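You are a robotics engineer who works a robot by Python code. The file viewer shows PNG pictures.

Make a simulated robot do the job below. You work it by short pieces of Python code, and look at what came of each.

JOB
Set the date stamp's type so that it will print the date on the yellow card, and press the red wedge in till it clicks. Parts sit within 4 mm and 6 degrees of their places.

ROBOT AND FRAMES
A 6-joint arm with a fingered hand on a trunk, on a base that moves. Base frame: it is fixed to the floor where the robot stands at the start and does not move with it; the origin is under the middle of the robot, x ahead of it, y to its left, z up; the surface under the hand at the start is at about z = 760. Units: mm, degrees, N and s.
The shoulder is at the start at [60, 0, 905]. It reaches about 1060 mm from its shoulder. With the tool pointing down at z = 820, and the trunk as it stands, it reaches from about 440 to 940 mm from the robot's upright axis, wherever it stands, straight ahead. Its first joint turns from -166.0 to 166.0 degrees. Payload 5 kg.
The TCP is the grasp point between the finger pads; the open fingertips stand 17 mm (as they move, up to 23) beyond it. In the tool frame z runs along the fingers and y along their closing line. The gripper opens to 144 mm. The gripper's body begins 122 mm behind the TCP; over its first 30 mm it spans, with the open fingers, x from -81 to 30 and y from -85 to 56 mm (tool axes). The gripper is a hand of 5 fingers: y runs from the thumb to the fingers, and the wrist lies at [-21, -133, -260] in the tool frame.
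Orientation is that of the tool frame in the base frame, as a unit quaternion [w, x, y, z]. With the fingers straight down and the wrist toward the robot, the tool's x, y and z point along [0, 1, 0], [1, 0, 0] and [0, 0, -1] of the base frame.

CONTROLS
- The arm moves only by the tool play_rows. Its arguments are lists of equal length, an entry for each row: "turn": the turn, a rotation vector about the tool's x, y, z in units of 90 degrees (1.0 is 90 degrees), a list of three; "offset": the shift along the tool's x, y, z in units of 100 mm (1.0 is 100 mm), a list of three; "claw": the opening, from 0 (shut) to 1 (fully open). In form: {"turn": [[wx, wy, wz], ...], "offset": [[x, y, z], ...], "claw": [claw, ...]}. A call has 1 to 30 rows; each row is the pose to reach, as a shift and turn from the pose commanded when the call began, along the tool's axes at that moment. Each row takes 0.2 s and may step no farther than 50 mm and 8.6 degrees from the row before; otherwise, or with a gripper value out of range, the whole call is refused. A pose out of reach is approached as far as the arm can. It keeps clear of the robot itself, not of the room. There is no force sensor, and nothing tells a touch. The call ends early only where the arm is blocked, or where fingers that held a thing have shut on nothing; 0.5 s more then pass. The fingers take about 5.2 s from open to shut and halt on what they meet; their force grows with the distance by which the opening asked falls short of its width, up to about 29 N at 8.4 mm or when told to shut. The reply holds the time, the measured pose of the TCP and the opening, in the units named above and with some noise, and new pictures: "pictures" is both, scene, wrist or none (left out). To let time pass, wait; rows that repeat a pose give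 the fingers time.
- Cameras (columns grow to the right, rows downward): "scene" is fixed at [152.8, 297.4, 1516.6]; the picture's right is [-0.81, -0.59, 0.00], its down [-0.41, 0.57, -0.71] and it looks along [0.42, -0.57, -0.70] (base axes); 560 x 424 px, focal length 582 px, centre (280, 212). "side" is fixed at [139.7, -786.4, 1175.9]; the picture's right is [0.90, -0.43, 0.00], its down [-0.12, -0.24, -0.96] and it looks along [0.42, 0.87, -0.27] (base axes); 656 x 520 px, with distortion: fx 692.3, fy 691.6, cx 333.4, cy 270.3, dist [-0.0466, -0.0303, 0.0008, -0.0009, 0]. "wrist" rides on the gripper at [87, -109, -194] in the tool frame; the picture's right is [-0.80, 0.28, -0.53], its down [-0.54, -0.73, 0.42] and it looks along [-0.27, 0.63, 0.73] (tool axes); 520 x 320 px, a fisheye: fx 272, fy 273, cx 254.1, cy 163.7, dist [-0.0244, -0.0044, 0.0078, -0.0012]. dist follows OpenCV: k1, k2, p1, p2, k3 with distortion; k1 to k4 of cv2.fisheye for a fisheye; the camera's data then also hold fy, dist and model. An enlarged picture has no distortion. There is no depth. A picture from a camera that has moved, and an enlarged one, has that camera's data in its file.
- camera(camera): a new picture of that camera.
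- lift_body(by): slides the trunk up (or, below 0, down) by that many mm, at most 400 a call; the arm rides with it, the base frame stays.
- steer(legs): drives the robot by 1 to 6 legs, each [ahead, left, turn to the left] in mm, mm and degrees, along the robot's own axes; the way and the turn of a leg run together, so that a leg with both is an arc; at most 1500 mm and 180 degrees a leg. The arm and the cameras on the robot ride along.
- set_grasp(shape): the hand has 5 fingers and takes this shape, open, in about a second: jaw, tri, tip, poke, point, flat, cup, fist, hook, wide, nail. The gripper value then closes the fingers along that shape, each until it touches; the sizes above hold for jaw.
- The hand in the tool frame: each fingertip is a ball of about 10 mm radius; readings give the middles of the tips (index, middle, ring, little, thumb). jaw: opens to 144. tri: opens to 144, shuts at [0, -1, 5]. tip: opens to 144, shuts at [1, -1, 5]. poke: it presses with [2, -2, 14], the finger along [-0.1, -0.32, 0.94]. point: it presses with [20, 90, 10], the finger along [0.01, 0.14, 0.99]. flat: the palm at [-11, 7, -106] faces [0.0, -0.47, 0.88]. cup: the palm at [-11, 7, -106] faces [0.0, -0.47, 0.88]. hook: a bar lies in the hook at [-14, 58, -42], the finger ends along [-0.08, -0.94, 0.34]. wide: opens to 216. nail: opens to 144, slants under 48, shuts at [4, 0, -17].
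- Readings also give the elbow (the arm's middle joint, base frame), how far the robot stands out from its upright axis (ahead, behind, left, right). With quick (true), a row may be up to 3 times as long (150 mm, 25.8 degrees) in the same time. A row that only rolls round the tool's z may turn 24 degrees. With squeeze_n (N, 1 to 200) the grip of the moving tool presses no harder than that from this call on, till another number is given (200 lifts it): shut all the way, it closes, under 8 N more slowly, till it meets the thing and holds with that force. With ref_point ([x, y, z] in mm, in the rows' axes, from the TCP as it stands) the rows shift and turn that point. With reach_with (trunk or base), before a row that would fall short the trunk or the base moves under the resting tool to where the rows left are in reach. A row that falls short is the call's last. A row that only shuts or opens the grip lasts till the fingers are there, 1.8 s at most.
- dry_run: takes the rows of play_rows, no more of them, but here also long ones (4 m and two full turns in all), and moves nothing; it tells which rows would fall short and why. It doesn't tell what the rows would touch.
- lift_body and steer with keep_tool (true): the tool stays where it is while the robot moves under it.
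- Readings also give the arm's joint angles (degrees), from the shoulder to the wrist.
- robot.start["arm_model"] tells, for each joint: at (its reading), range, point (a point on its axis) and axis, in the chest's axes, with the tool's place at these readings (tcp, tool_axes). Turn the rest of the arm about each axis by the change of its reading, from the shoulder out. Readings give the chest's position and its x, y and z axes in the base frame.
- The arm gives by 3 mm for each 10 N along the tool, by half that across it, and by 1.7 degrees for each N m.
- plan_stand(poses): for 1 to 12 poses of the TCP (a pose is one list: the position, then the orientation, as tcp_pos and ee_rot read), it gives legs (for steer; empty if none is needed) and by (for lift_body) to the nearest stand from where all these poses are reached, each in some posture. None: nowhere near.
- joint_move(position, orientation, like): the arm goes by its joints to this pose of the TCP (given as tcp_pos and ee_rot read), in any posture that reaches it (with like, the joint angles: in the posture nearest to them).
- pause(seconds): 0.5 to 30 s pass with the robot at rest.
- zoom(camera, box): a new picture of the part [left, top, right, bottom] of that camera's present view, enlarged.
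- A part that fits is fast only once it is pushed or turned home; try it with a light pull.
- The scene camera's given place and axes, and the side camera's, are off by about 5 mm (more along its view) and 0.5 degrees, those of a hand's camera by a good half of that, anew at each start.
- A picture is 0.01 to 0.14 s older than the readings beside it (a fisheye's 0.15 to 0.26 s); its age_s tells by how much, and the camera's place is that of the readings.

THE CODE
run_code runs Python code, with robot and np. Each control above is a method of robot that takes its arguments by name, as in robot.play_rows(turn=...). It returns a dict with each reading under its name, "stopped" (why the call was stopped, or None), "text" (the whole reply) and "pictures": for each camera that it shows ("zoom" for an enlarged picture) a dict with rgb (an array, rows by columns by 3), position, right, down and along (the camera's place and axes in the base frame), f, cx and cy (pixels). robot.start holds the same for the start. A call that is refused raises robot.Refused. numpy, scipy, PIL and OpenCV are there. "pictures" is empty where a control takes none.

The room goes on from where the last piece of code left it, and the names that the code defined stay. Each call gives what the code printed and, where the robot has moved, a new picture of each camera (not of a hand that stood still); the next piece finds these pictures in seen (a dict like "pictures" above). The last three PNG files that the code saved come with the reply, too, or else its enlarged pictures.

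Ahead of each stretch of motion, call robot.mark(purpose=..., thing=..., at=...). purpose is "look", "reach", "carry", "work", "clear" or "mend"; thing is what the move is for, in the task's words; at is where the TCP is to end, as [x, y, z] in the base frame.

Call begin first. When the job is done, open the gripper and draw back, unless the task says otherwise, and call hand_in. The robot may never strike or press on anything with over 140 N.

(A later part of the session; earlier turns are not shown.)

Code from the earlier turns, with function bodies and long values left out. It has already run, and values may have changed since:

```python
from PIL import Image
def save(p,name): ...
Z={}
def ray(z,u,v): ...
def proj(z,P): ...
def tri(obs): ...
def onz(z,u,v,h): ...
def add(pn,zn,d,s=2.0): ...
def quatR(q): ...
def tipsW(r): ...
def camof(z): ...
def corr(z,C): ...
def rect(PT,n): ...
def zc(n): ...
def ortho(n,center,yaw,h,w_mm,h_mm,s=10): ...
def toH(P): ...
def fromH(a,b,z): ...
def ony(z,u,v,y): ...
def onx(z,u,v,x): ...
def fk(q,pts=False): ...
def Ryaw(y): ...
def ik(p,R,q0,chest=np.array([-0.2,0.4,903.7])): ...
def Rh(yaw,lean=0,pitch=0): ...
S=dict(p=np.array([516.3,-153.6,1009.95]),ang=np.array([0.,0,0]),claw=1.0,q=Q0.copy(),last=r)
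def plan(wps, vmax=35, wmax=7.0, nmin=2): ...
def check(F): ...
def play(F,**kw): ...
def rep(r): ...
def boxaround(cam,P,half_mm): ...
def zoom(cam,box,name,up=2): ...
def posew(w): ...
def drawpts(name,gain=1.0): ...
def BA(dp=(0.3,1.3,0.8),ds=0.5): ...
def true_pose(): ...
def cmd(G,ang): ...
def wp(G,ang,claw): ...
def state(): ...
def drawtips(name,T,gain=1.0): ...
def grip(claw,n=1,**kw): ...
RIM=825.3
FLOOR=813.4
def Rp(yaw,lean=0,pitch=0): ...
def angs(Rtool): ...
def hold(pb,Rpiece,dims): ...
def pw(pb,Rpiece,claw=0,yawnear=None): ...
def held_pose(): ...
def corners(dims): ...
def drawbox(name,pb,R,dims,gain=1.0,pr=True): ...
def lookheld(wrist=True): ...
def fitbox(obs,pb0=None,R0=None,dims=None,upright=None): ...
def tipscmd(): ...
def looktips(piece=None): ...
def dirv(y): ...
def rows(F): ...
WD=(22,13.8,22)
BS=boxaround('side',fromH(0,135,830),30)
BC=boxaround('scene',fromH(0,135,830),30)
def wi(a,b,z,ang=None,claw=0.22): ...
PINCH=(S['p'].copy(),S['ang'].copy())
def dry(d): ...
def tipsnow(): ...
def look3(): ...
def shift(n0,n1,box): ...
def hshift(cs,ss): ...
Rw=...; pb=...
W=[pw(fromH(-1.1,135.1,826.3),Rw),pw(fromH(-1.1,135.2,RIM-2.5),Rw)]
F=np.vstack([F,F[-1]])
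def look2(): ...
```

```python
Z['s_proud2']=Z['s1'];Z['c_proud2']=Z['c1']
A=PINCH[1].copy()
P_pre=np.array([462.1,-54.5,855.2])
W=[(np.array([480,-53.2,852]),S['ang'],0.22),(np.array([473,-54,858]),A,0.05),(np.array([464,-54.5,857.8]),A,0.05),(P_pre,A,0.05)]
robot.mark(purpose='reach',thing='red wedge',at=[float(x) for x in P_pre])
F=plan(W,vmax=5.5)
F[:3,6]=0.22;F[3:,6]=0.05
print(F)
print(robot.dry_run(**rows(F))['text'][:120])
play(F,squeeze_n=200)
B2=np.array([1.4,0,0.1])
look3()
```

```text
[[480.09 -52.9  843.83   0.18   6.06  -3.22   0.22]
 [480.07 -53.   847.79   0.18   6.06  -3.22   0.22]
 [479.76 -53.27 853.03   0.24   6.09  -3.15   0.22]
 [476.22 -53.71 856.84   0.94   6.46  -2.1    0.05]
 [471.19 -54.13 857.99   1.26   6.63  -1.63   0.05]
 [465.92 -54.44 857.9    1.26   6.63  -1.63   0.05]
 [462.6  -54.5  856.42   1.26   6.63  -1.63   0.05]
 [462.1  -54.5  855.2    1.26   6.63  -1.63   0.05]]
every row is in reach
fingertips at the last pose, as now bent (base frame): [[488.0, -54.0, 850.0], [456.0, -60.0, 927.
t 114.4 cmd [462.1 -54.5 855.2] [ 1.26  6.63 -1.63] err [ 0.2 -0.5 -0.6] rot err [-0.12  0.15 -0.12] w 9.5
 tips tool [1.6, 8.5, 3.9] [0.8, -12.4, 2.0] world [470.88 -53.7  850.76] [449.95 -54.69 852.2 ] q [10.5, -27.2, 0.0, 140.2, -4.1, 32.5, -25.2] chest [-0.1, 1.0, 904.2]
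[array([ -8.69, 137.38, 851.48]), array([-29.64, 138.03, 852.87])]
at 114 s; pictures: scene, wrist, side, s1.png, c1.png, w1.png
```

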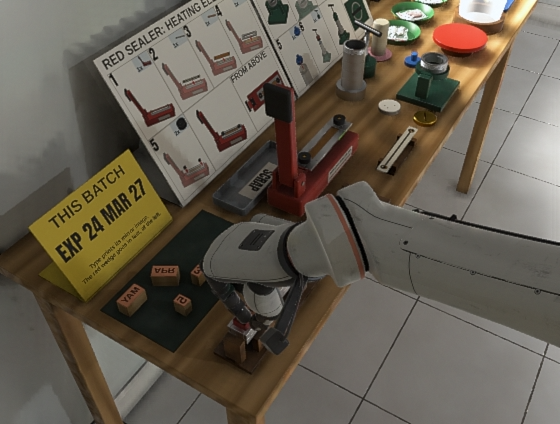

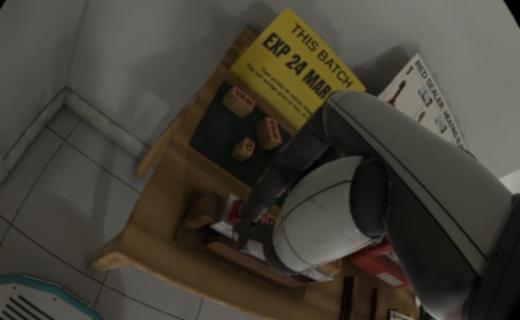

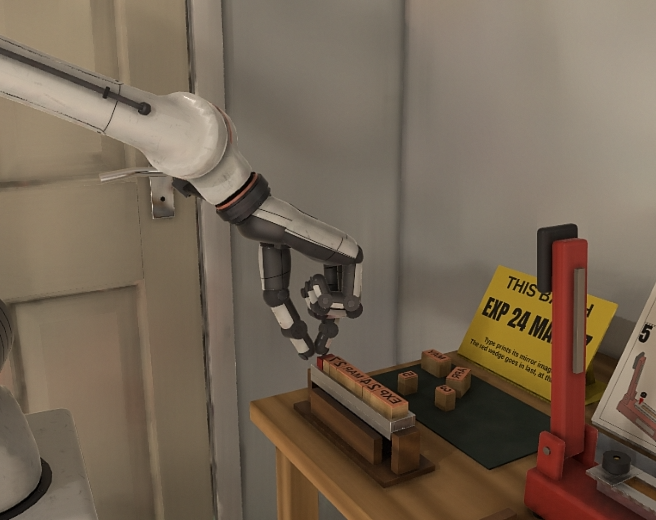

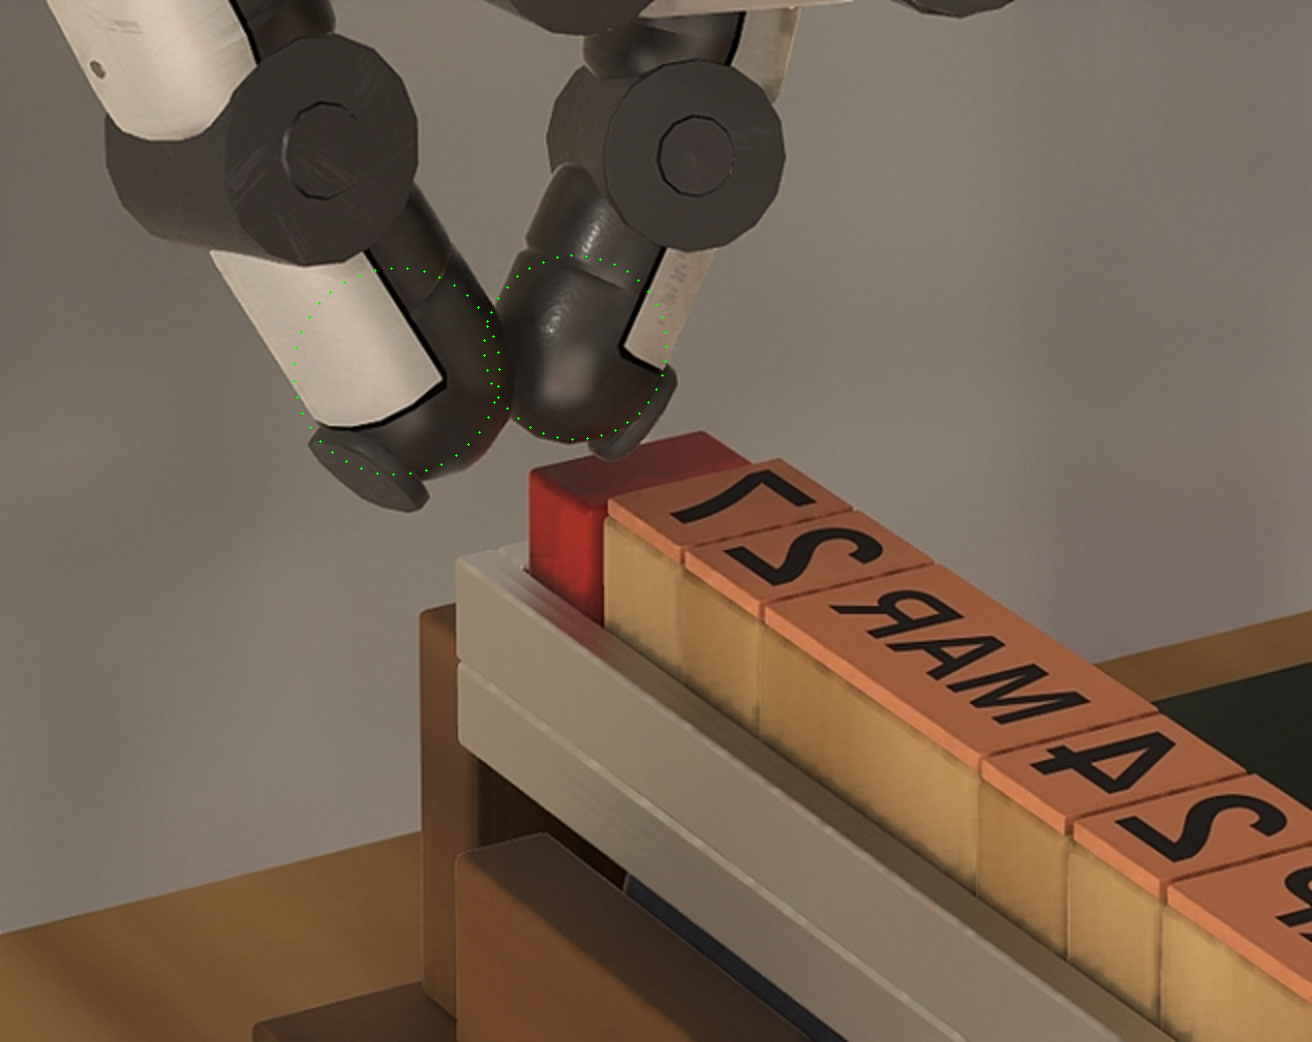

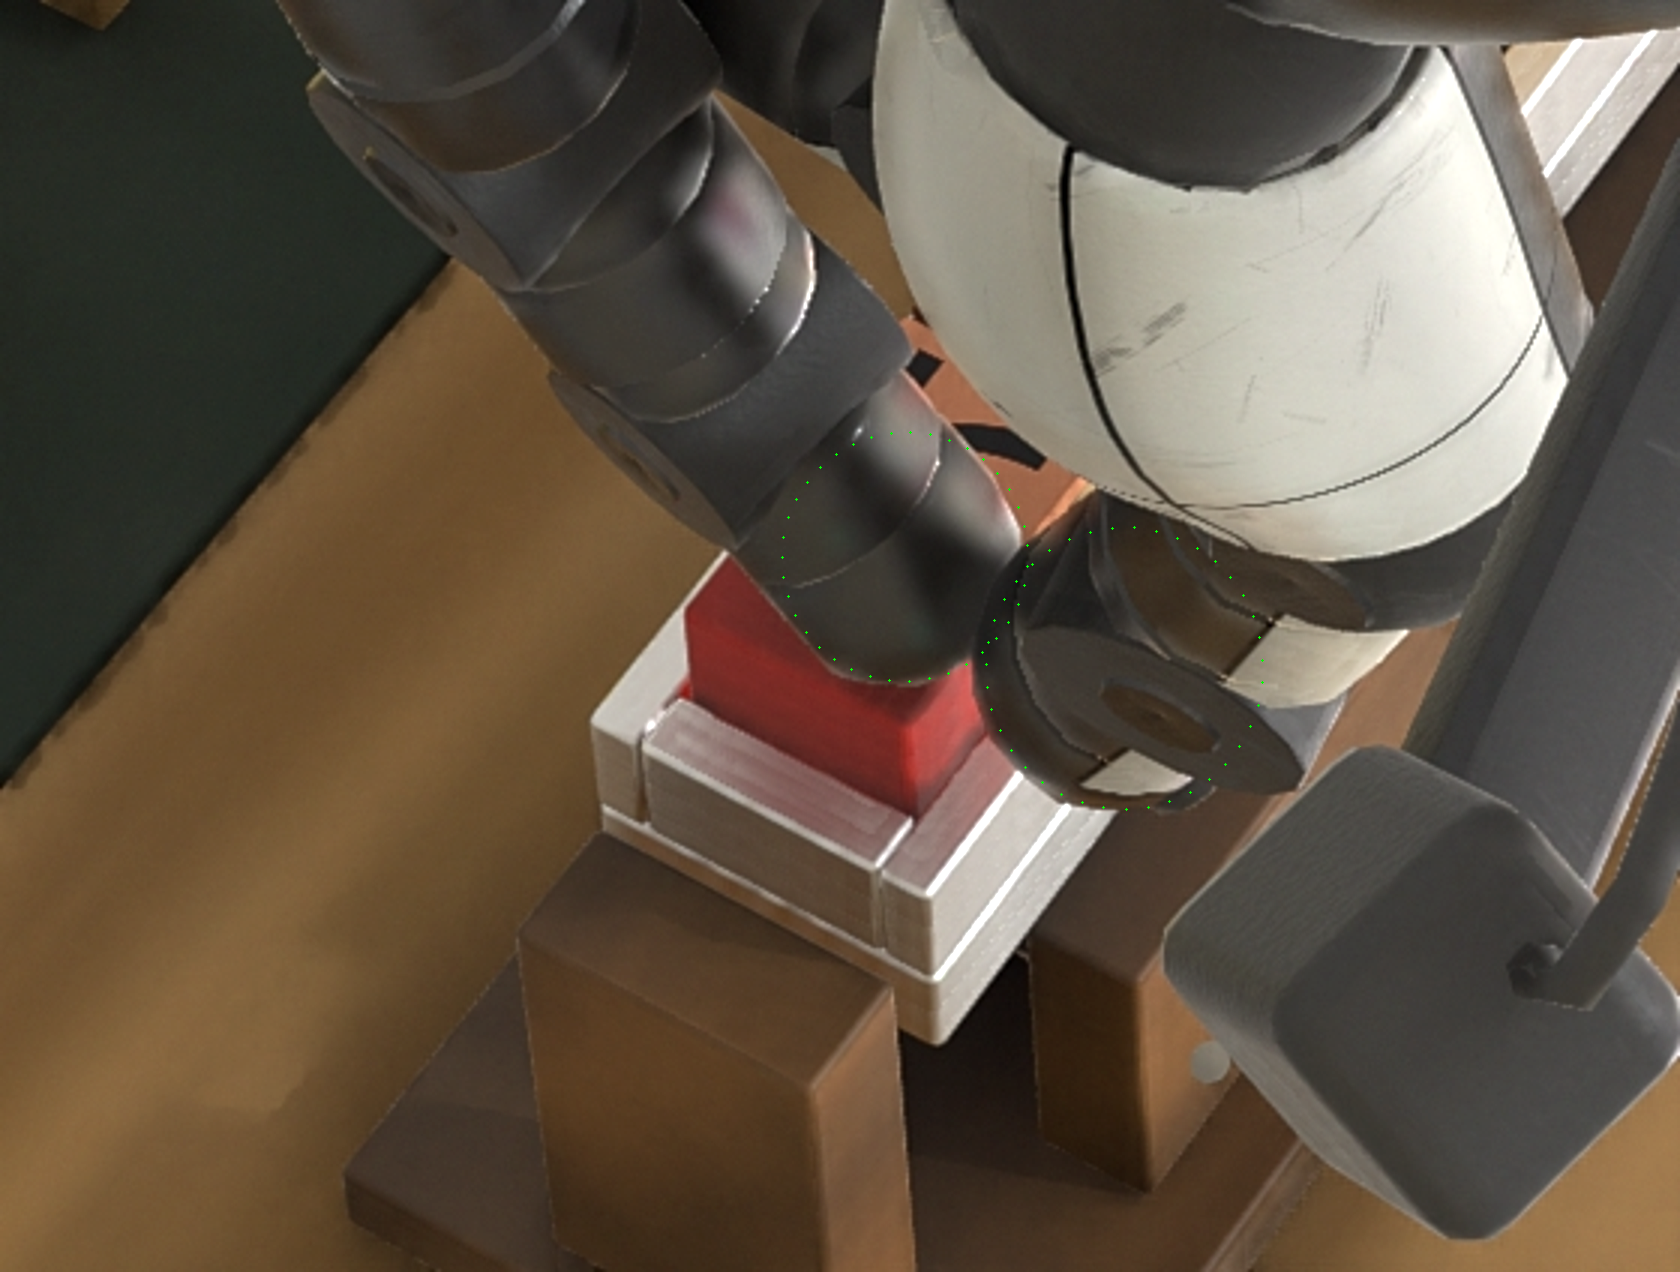

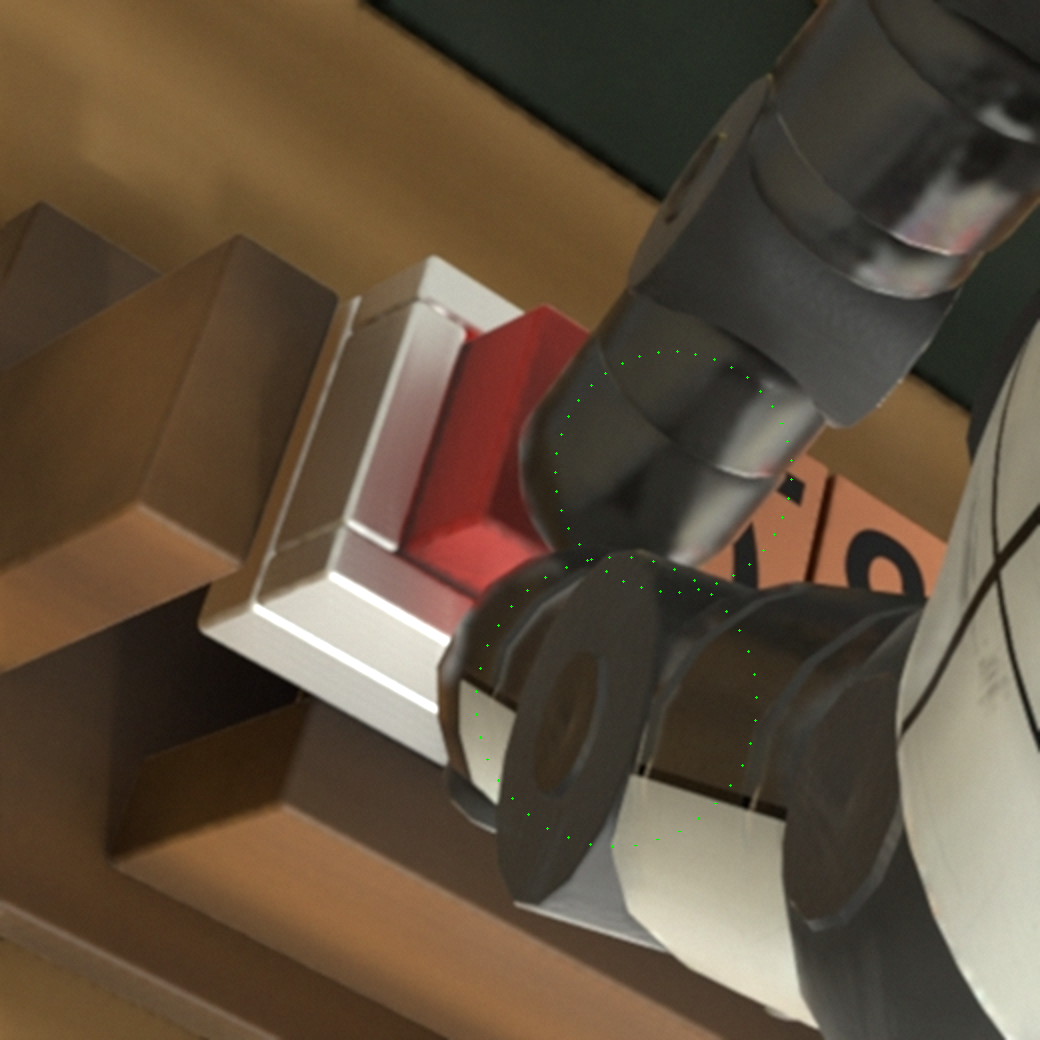

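```python
pa=P_pre+[2.6,-1.0,-2.2];pb_=pa+[-1.8,0,-12.2]
robot.mark(purpose='work',thing='red wedge',at=[float(x) for x in pb_])
F=plan([(pa,A,0.05),(pb_,A,0.05)],vmax=2.2);F[:,6]=0.05
print(F[:,:3])
print(robot.dry_run(**rows(F))['text'][:60])
play(F)
look2()
```

```text
[[462.54 -54.66 855.02]
 [463.8  -55.14 854.33]
 [464.7  -55.5  852.7 ]
 [464.66 -55.5  850.69]
 [464.53 -55.5  848.68]
 [464.28 -55.5  846.68]
 [463.92 -55.5  844.7 ]
 [463.46 -55.5  842.74]
 [463.05 -55.5  841.28]
 [462.9  -55.5  840.8 ]]
every row is in reach
fingertips at the last pose, as now be
t 116.9 cmd [462.9 -55.5 840.8] [ 1.26  6.63 -1.63] err [ 3.4  0.2 11.4] rot err [-0.1  -1.14  0.03] w 5.8
 tips tool [2.4, 11.5, 5.2] [-0.6, -15.3, 4.9] world [478.01 -53.26 847.31] [451.28 -56.81 846.67] q [10.9, -26.9, 0.0, 140.9, -2.0, 30.1, -26.1] chest [-0.4, 0.2, 905.4]
at 117 s; pictures: scene, wrist, side, s1.png, c1.png
```

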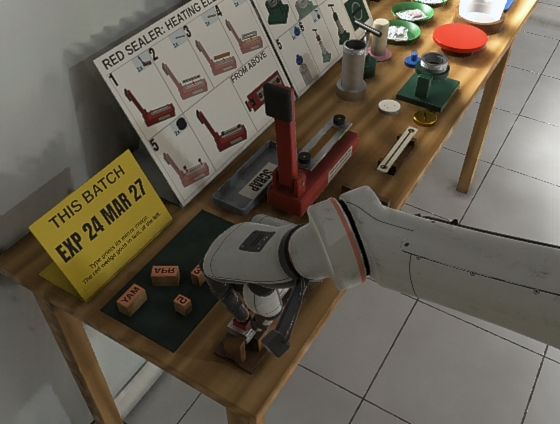

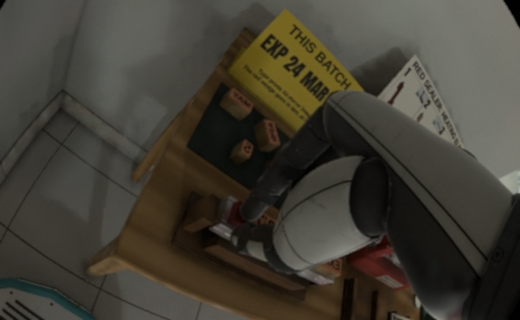

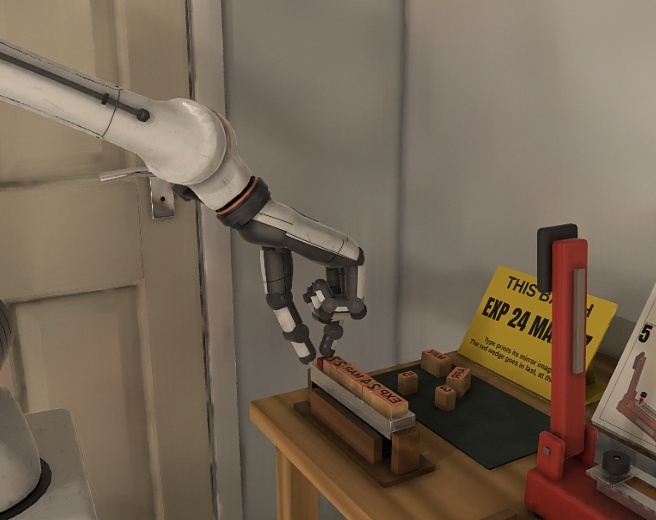

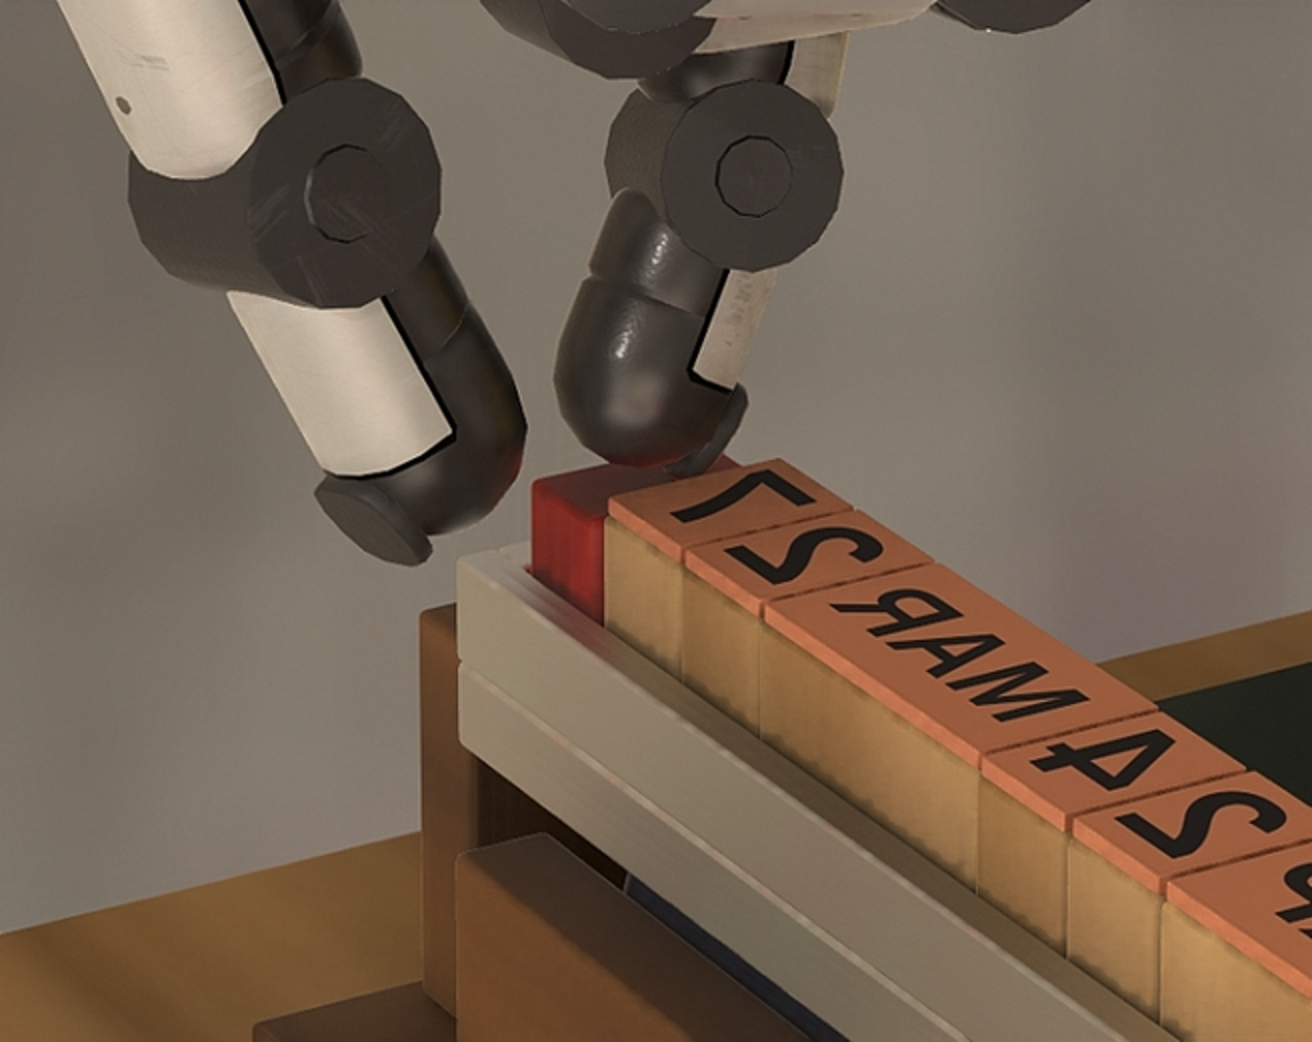

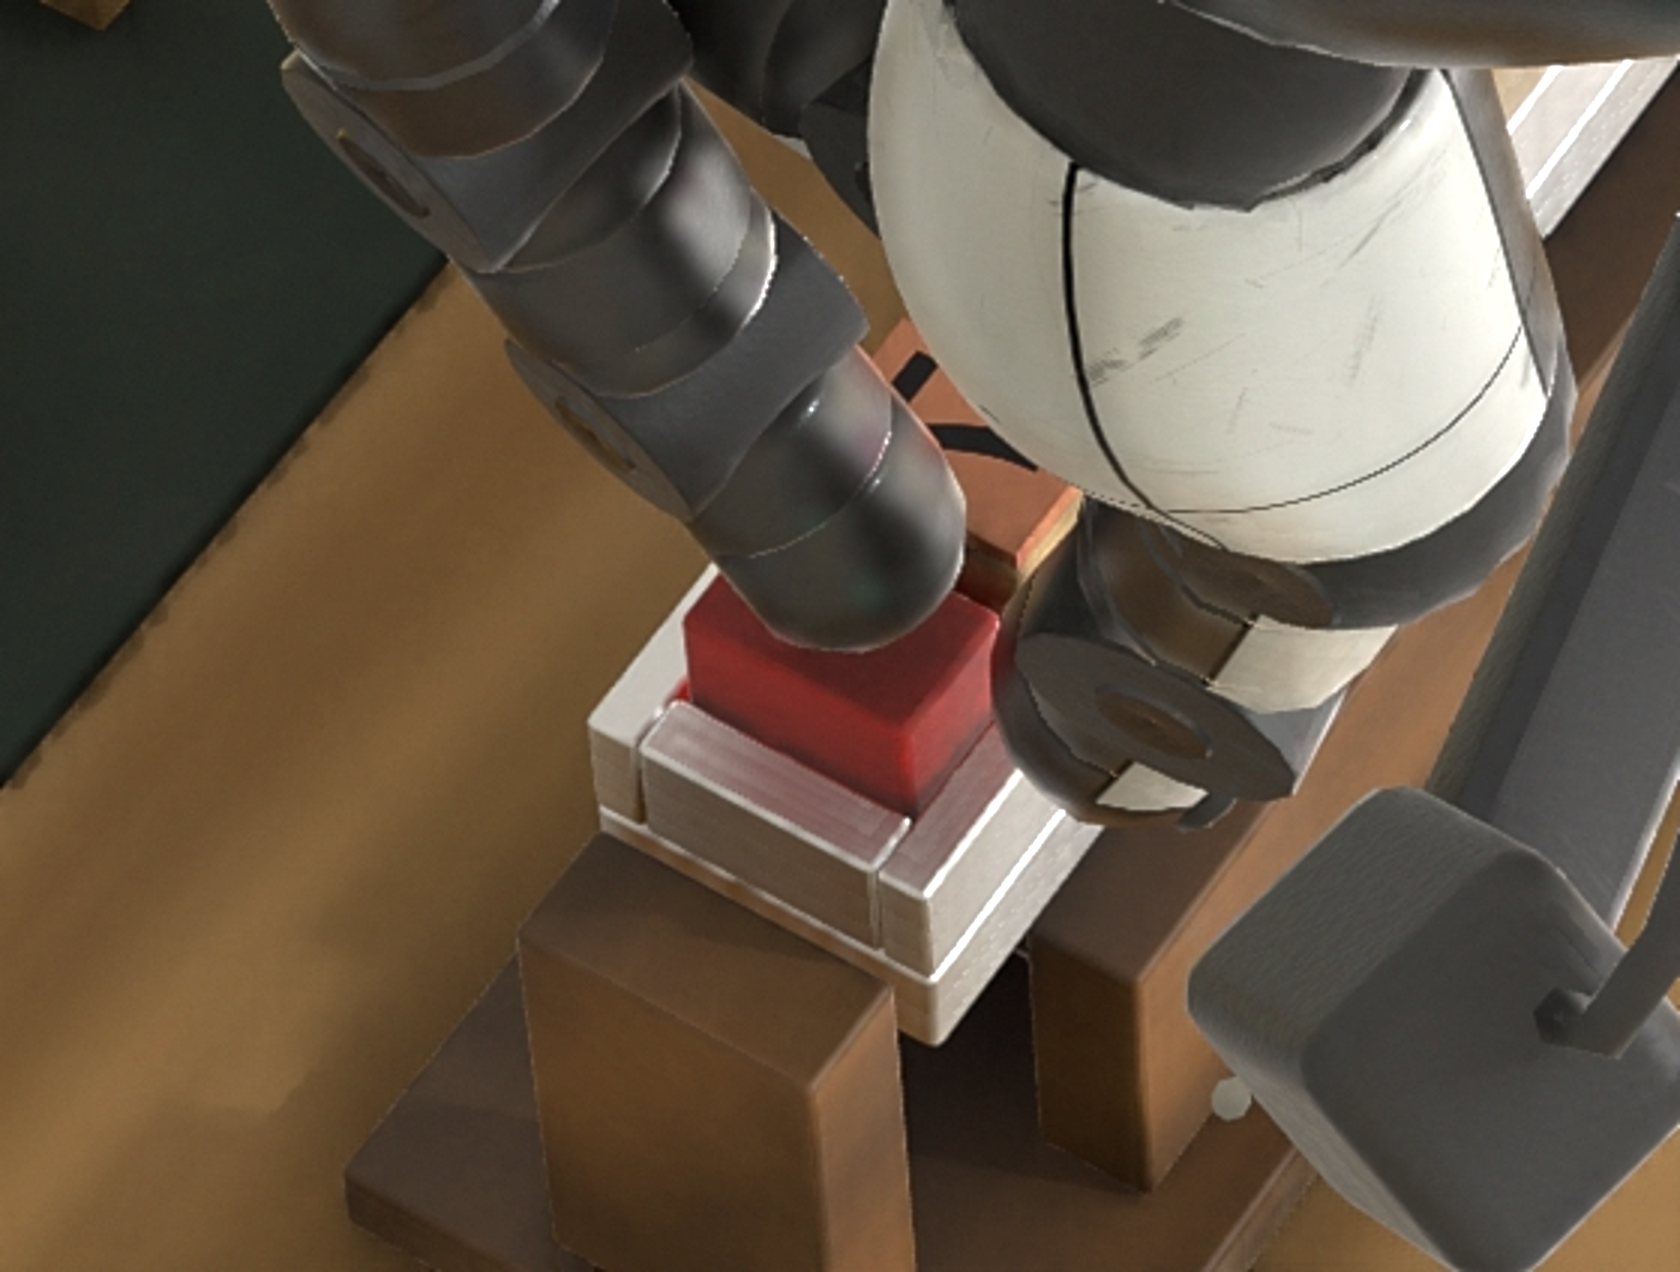

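```python
Z['s_press2']=Z['s1']
pp=np.array([480.5,-55.2,839.0])
robot.mark(purpose='reach',thing='red wedge',at=[float(x) for x in pp])
W=[(pa+[0,0,0],A,0.05),(np.r_[pa[0]+2,pp[1],857.5],A,0.22),(np.r_[pp[0]-6,pp[1],858.5],A,0.22),(np.r_[pp[:2],852],A,0.22),(pp,A,0.22)]
F=plan(W,vmax=5)
k=int(np.argmax(F[:,2]>854))
F[:k,6]=0.05;F[k:,6]=0.22
print(F[:,[0,1,2,6]])
play(F)
B2=np.array([1.3,0.2,0.2])
look3()
```

```text
[[462.95 -55.5  841.99   0.05]
 [463.27 -55.5  845.56   0.05]
 [464.06 -55.5  850.26   0.05]
 [465.22 -55.42 854.89   0.22]
 [468.33 -55.2  857.94   0.22]
 [473.07 -55.2  858.46   0.22]
 [477.47 -55.2  857.1    0.22]
 [480.25 -55.2  853.29   0.22]
 [480.5  -55.2  848.54   0.22]
 [480.5  -55.2  843.77   0.22]
 [480.5  -55.2  840.19   0.22]
 [480.5  -55.2  839.     0.22]]
t 119.5 cmd [480.5 -55.2 839. ] [ 1.26  6.63 -1.63] err [-0.6  0.4 -0.2] rot err [-0.11  0.16 -0.04] w 31.1
 tips tool [0.2, 26.8, 5.8] [-0.9, -27.7, 4.8] world [506.84 -54.71 833.71] [452.37 -56.85 833.43] q [10.0, -22.7, 0.0, 139.3, -3.1, 28.3, -23.7] chest [0.2, 1.0, 904.4]
[array([ 27.72, 132.74, 834.18]), array([-26.75, 134.94, 833.75])]
at 120 s; pictures: scene, wrist, side, s1.png, c1.png, w1.png
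```

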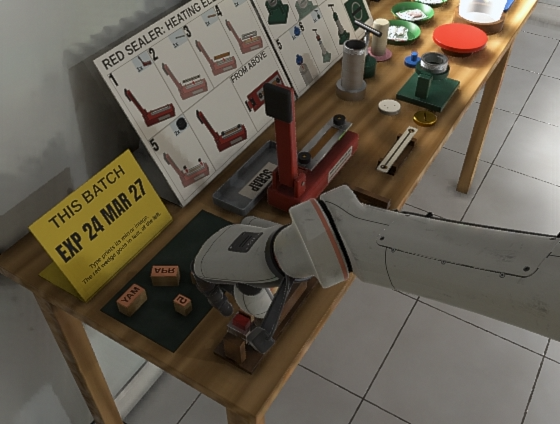

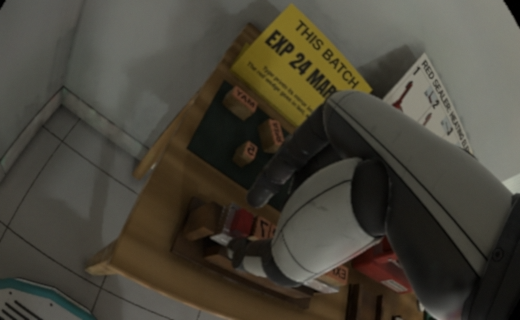

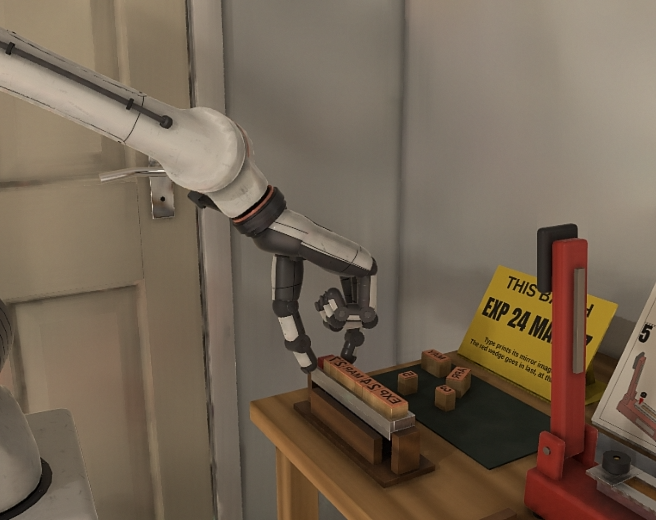

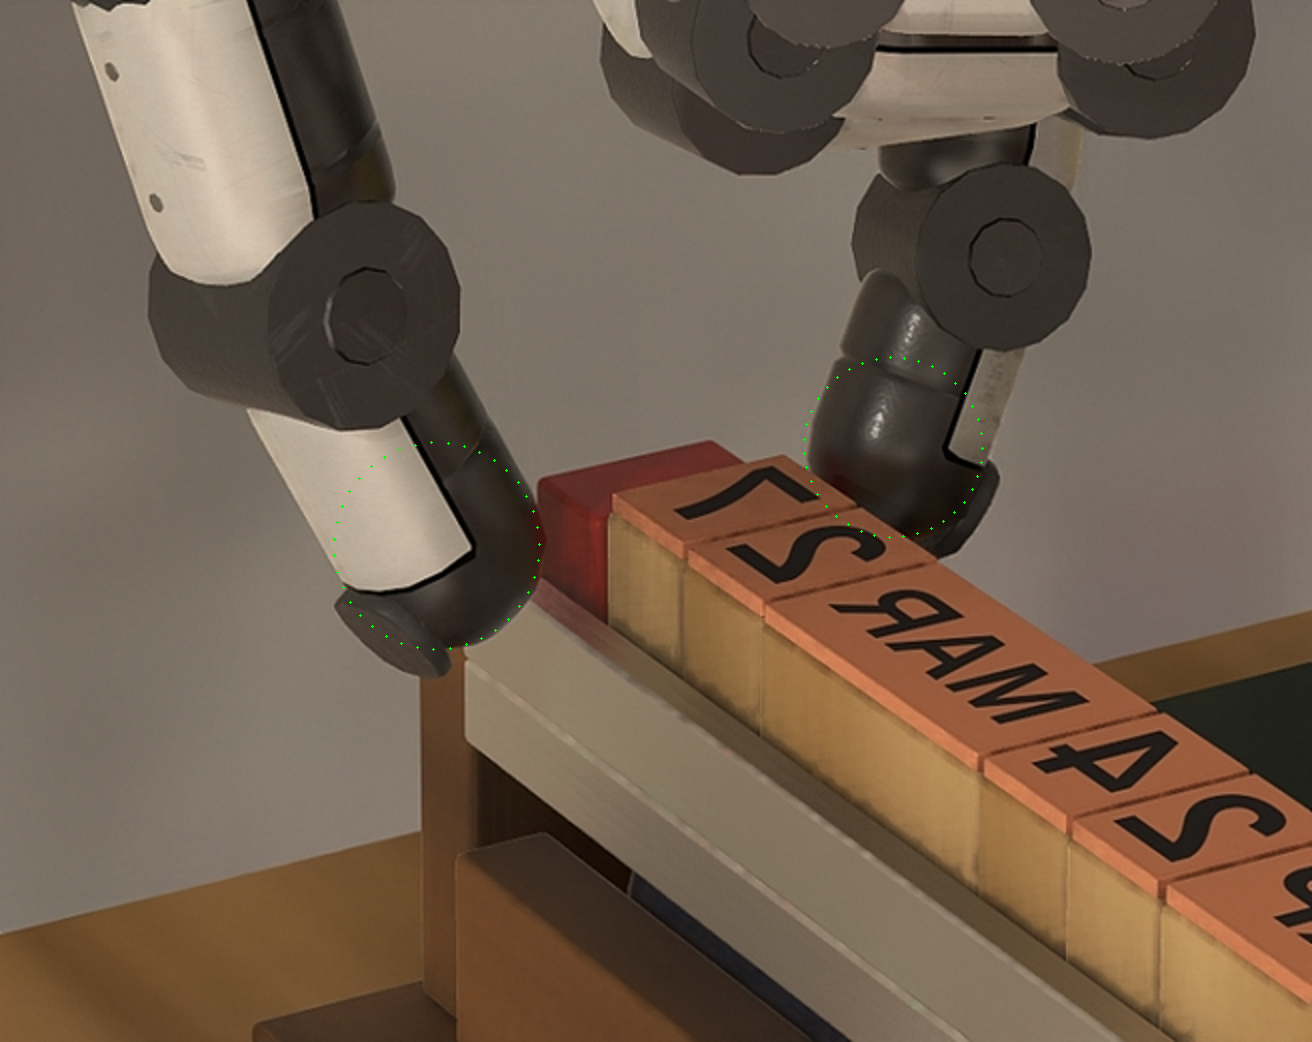

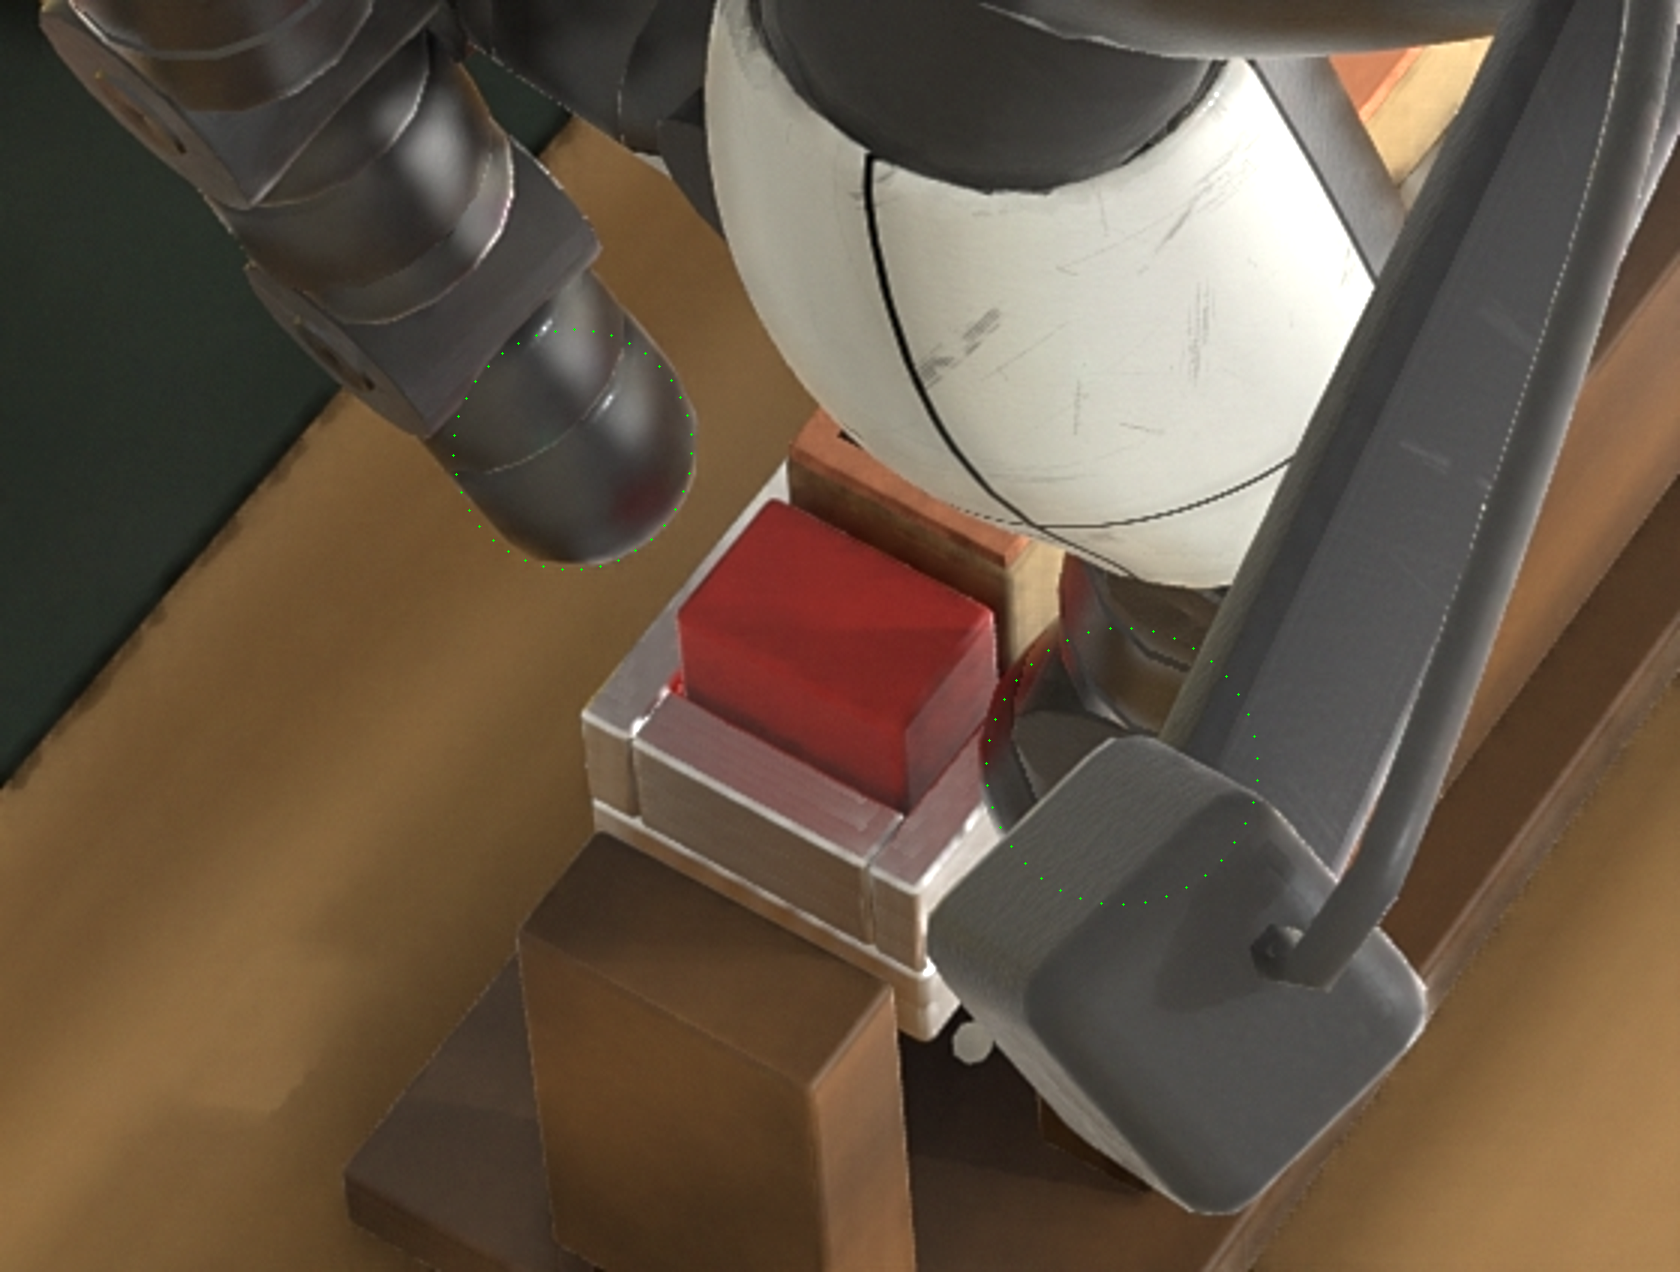

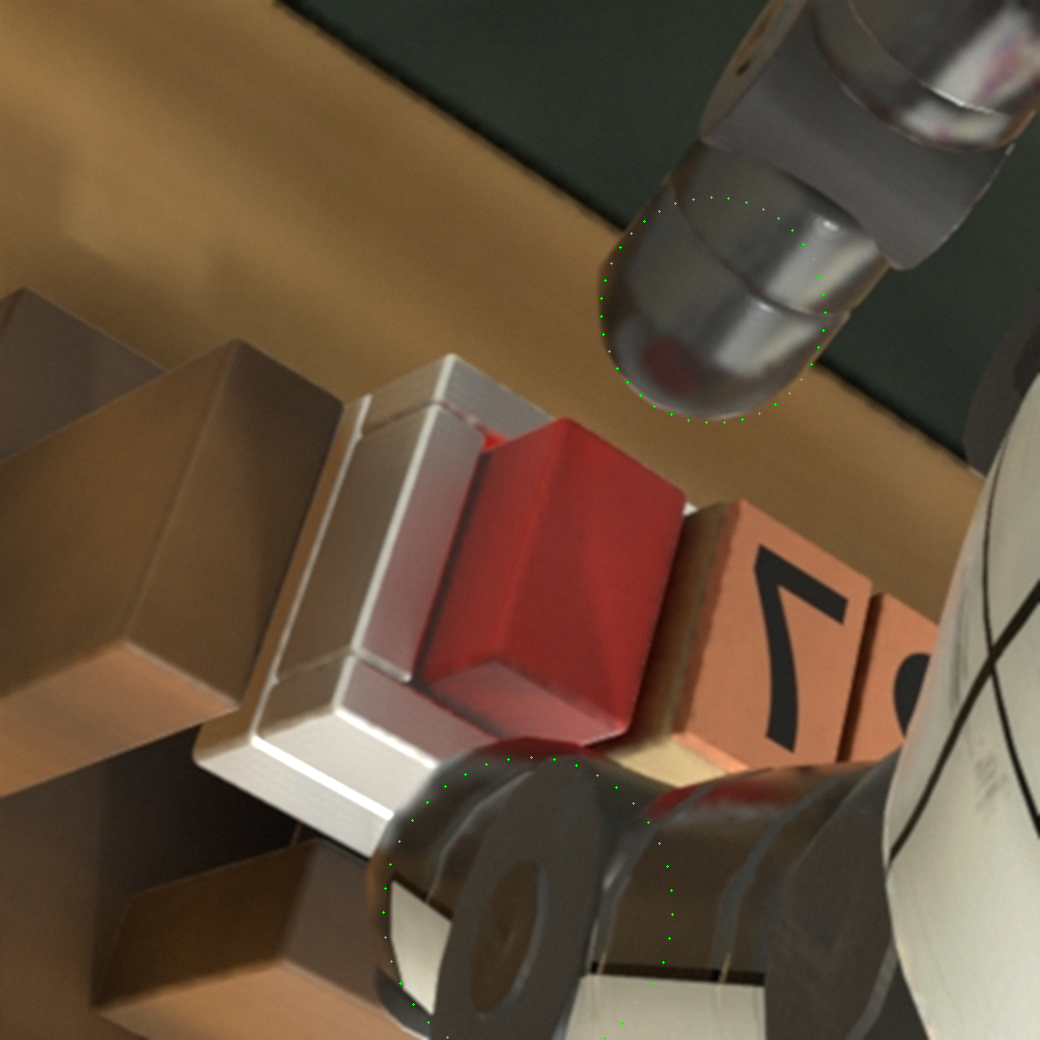

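```python
Z['s_home2']=Z['s1'];Z['c_home2']=Z['c1']
p1=S['p']+[0.7,0.9,0.7]
robot.mark(purpose='work',thing='red wedge',at=[float(x) for x in p1+[0,0,1.5]])
play(np.array([np.r_[p1,S['ang'],0.0]]*2),squeeze_n=1.5)
look3()
```

```text
t 120.5 cmd [481.2 -54.3 839.7] [ 1.26  6.63 -1.63] err [ 0.3 -0.3 -0.8] rot err [-0.11  0.16 -0.04] w 17.0
 tips tool [0.8, 17.9, 6.4] [0.2, -22.8, 3.5] world [499.55 -54.17 832.91] [458.81 -55.3  834.82] q [9.8, -22.5, 0.0, 139.2, -3.4, 28.2, -23.3] chest [0.1, 0.9, 904.5]
[array([ 19.66, 134.62, 833.96]), array([-21.05, 136.74, 835.75])]
at 121 s; pictures: scene, wrist, side, s1.png, c1.png, w1.png
```

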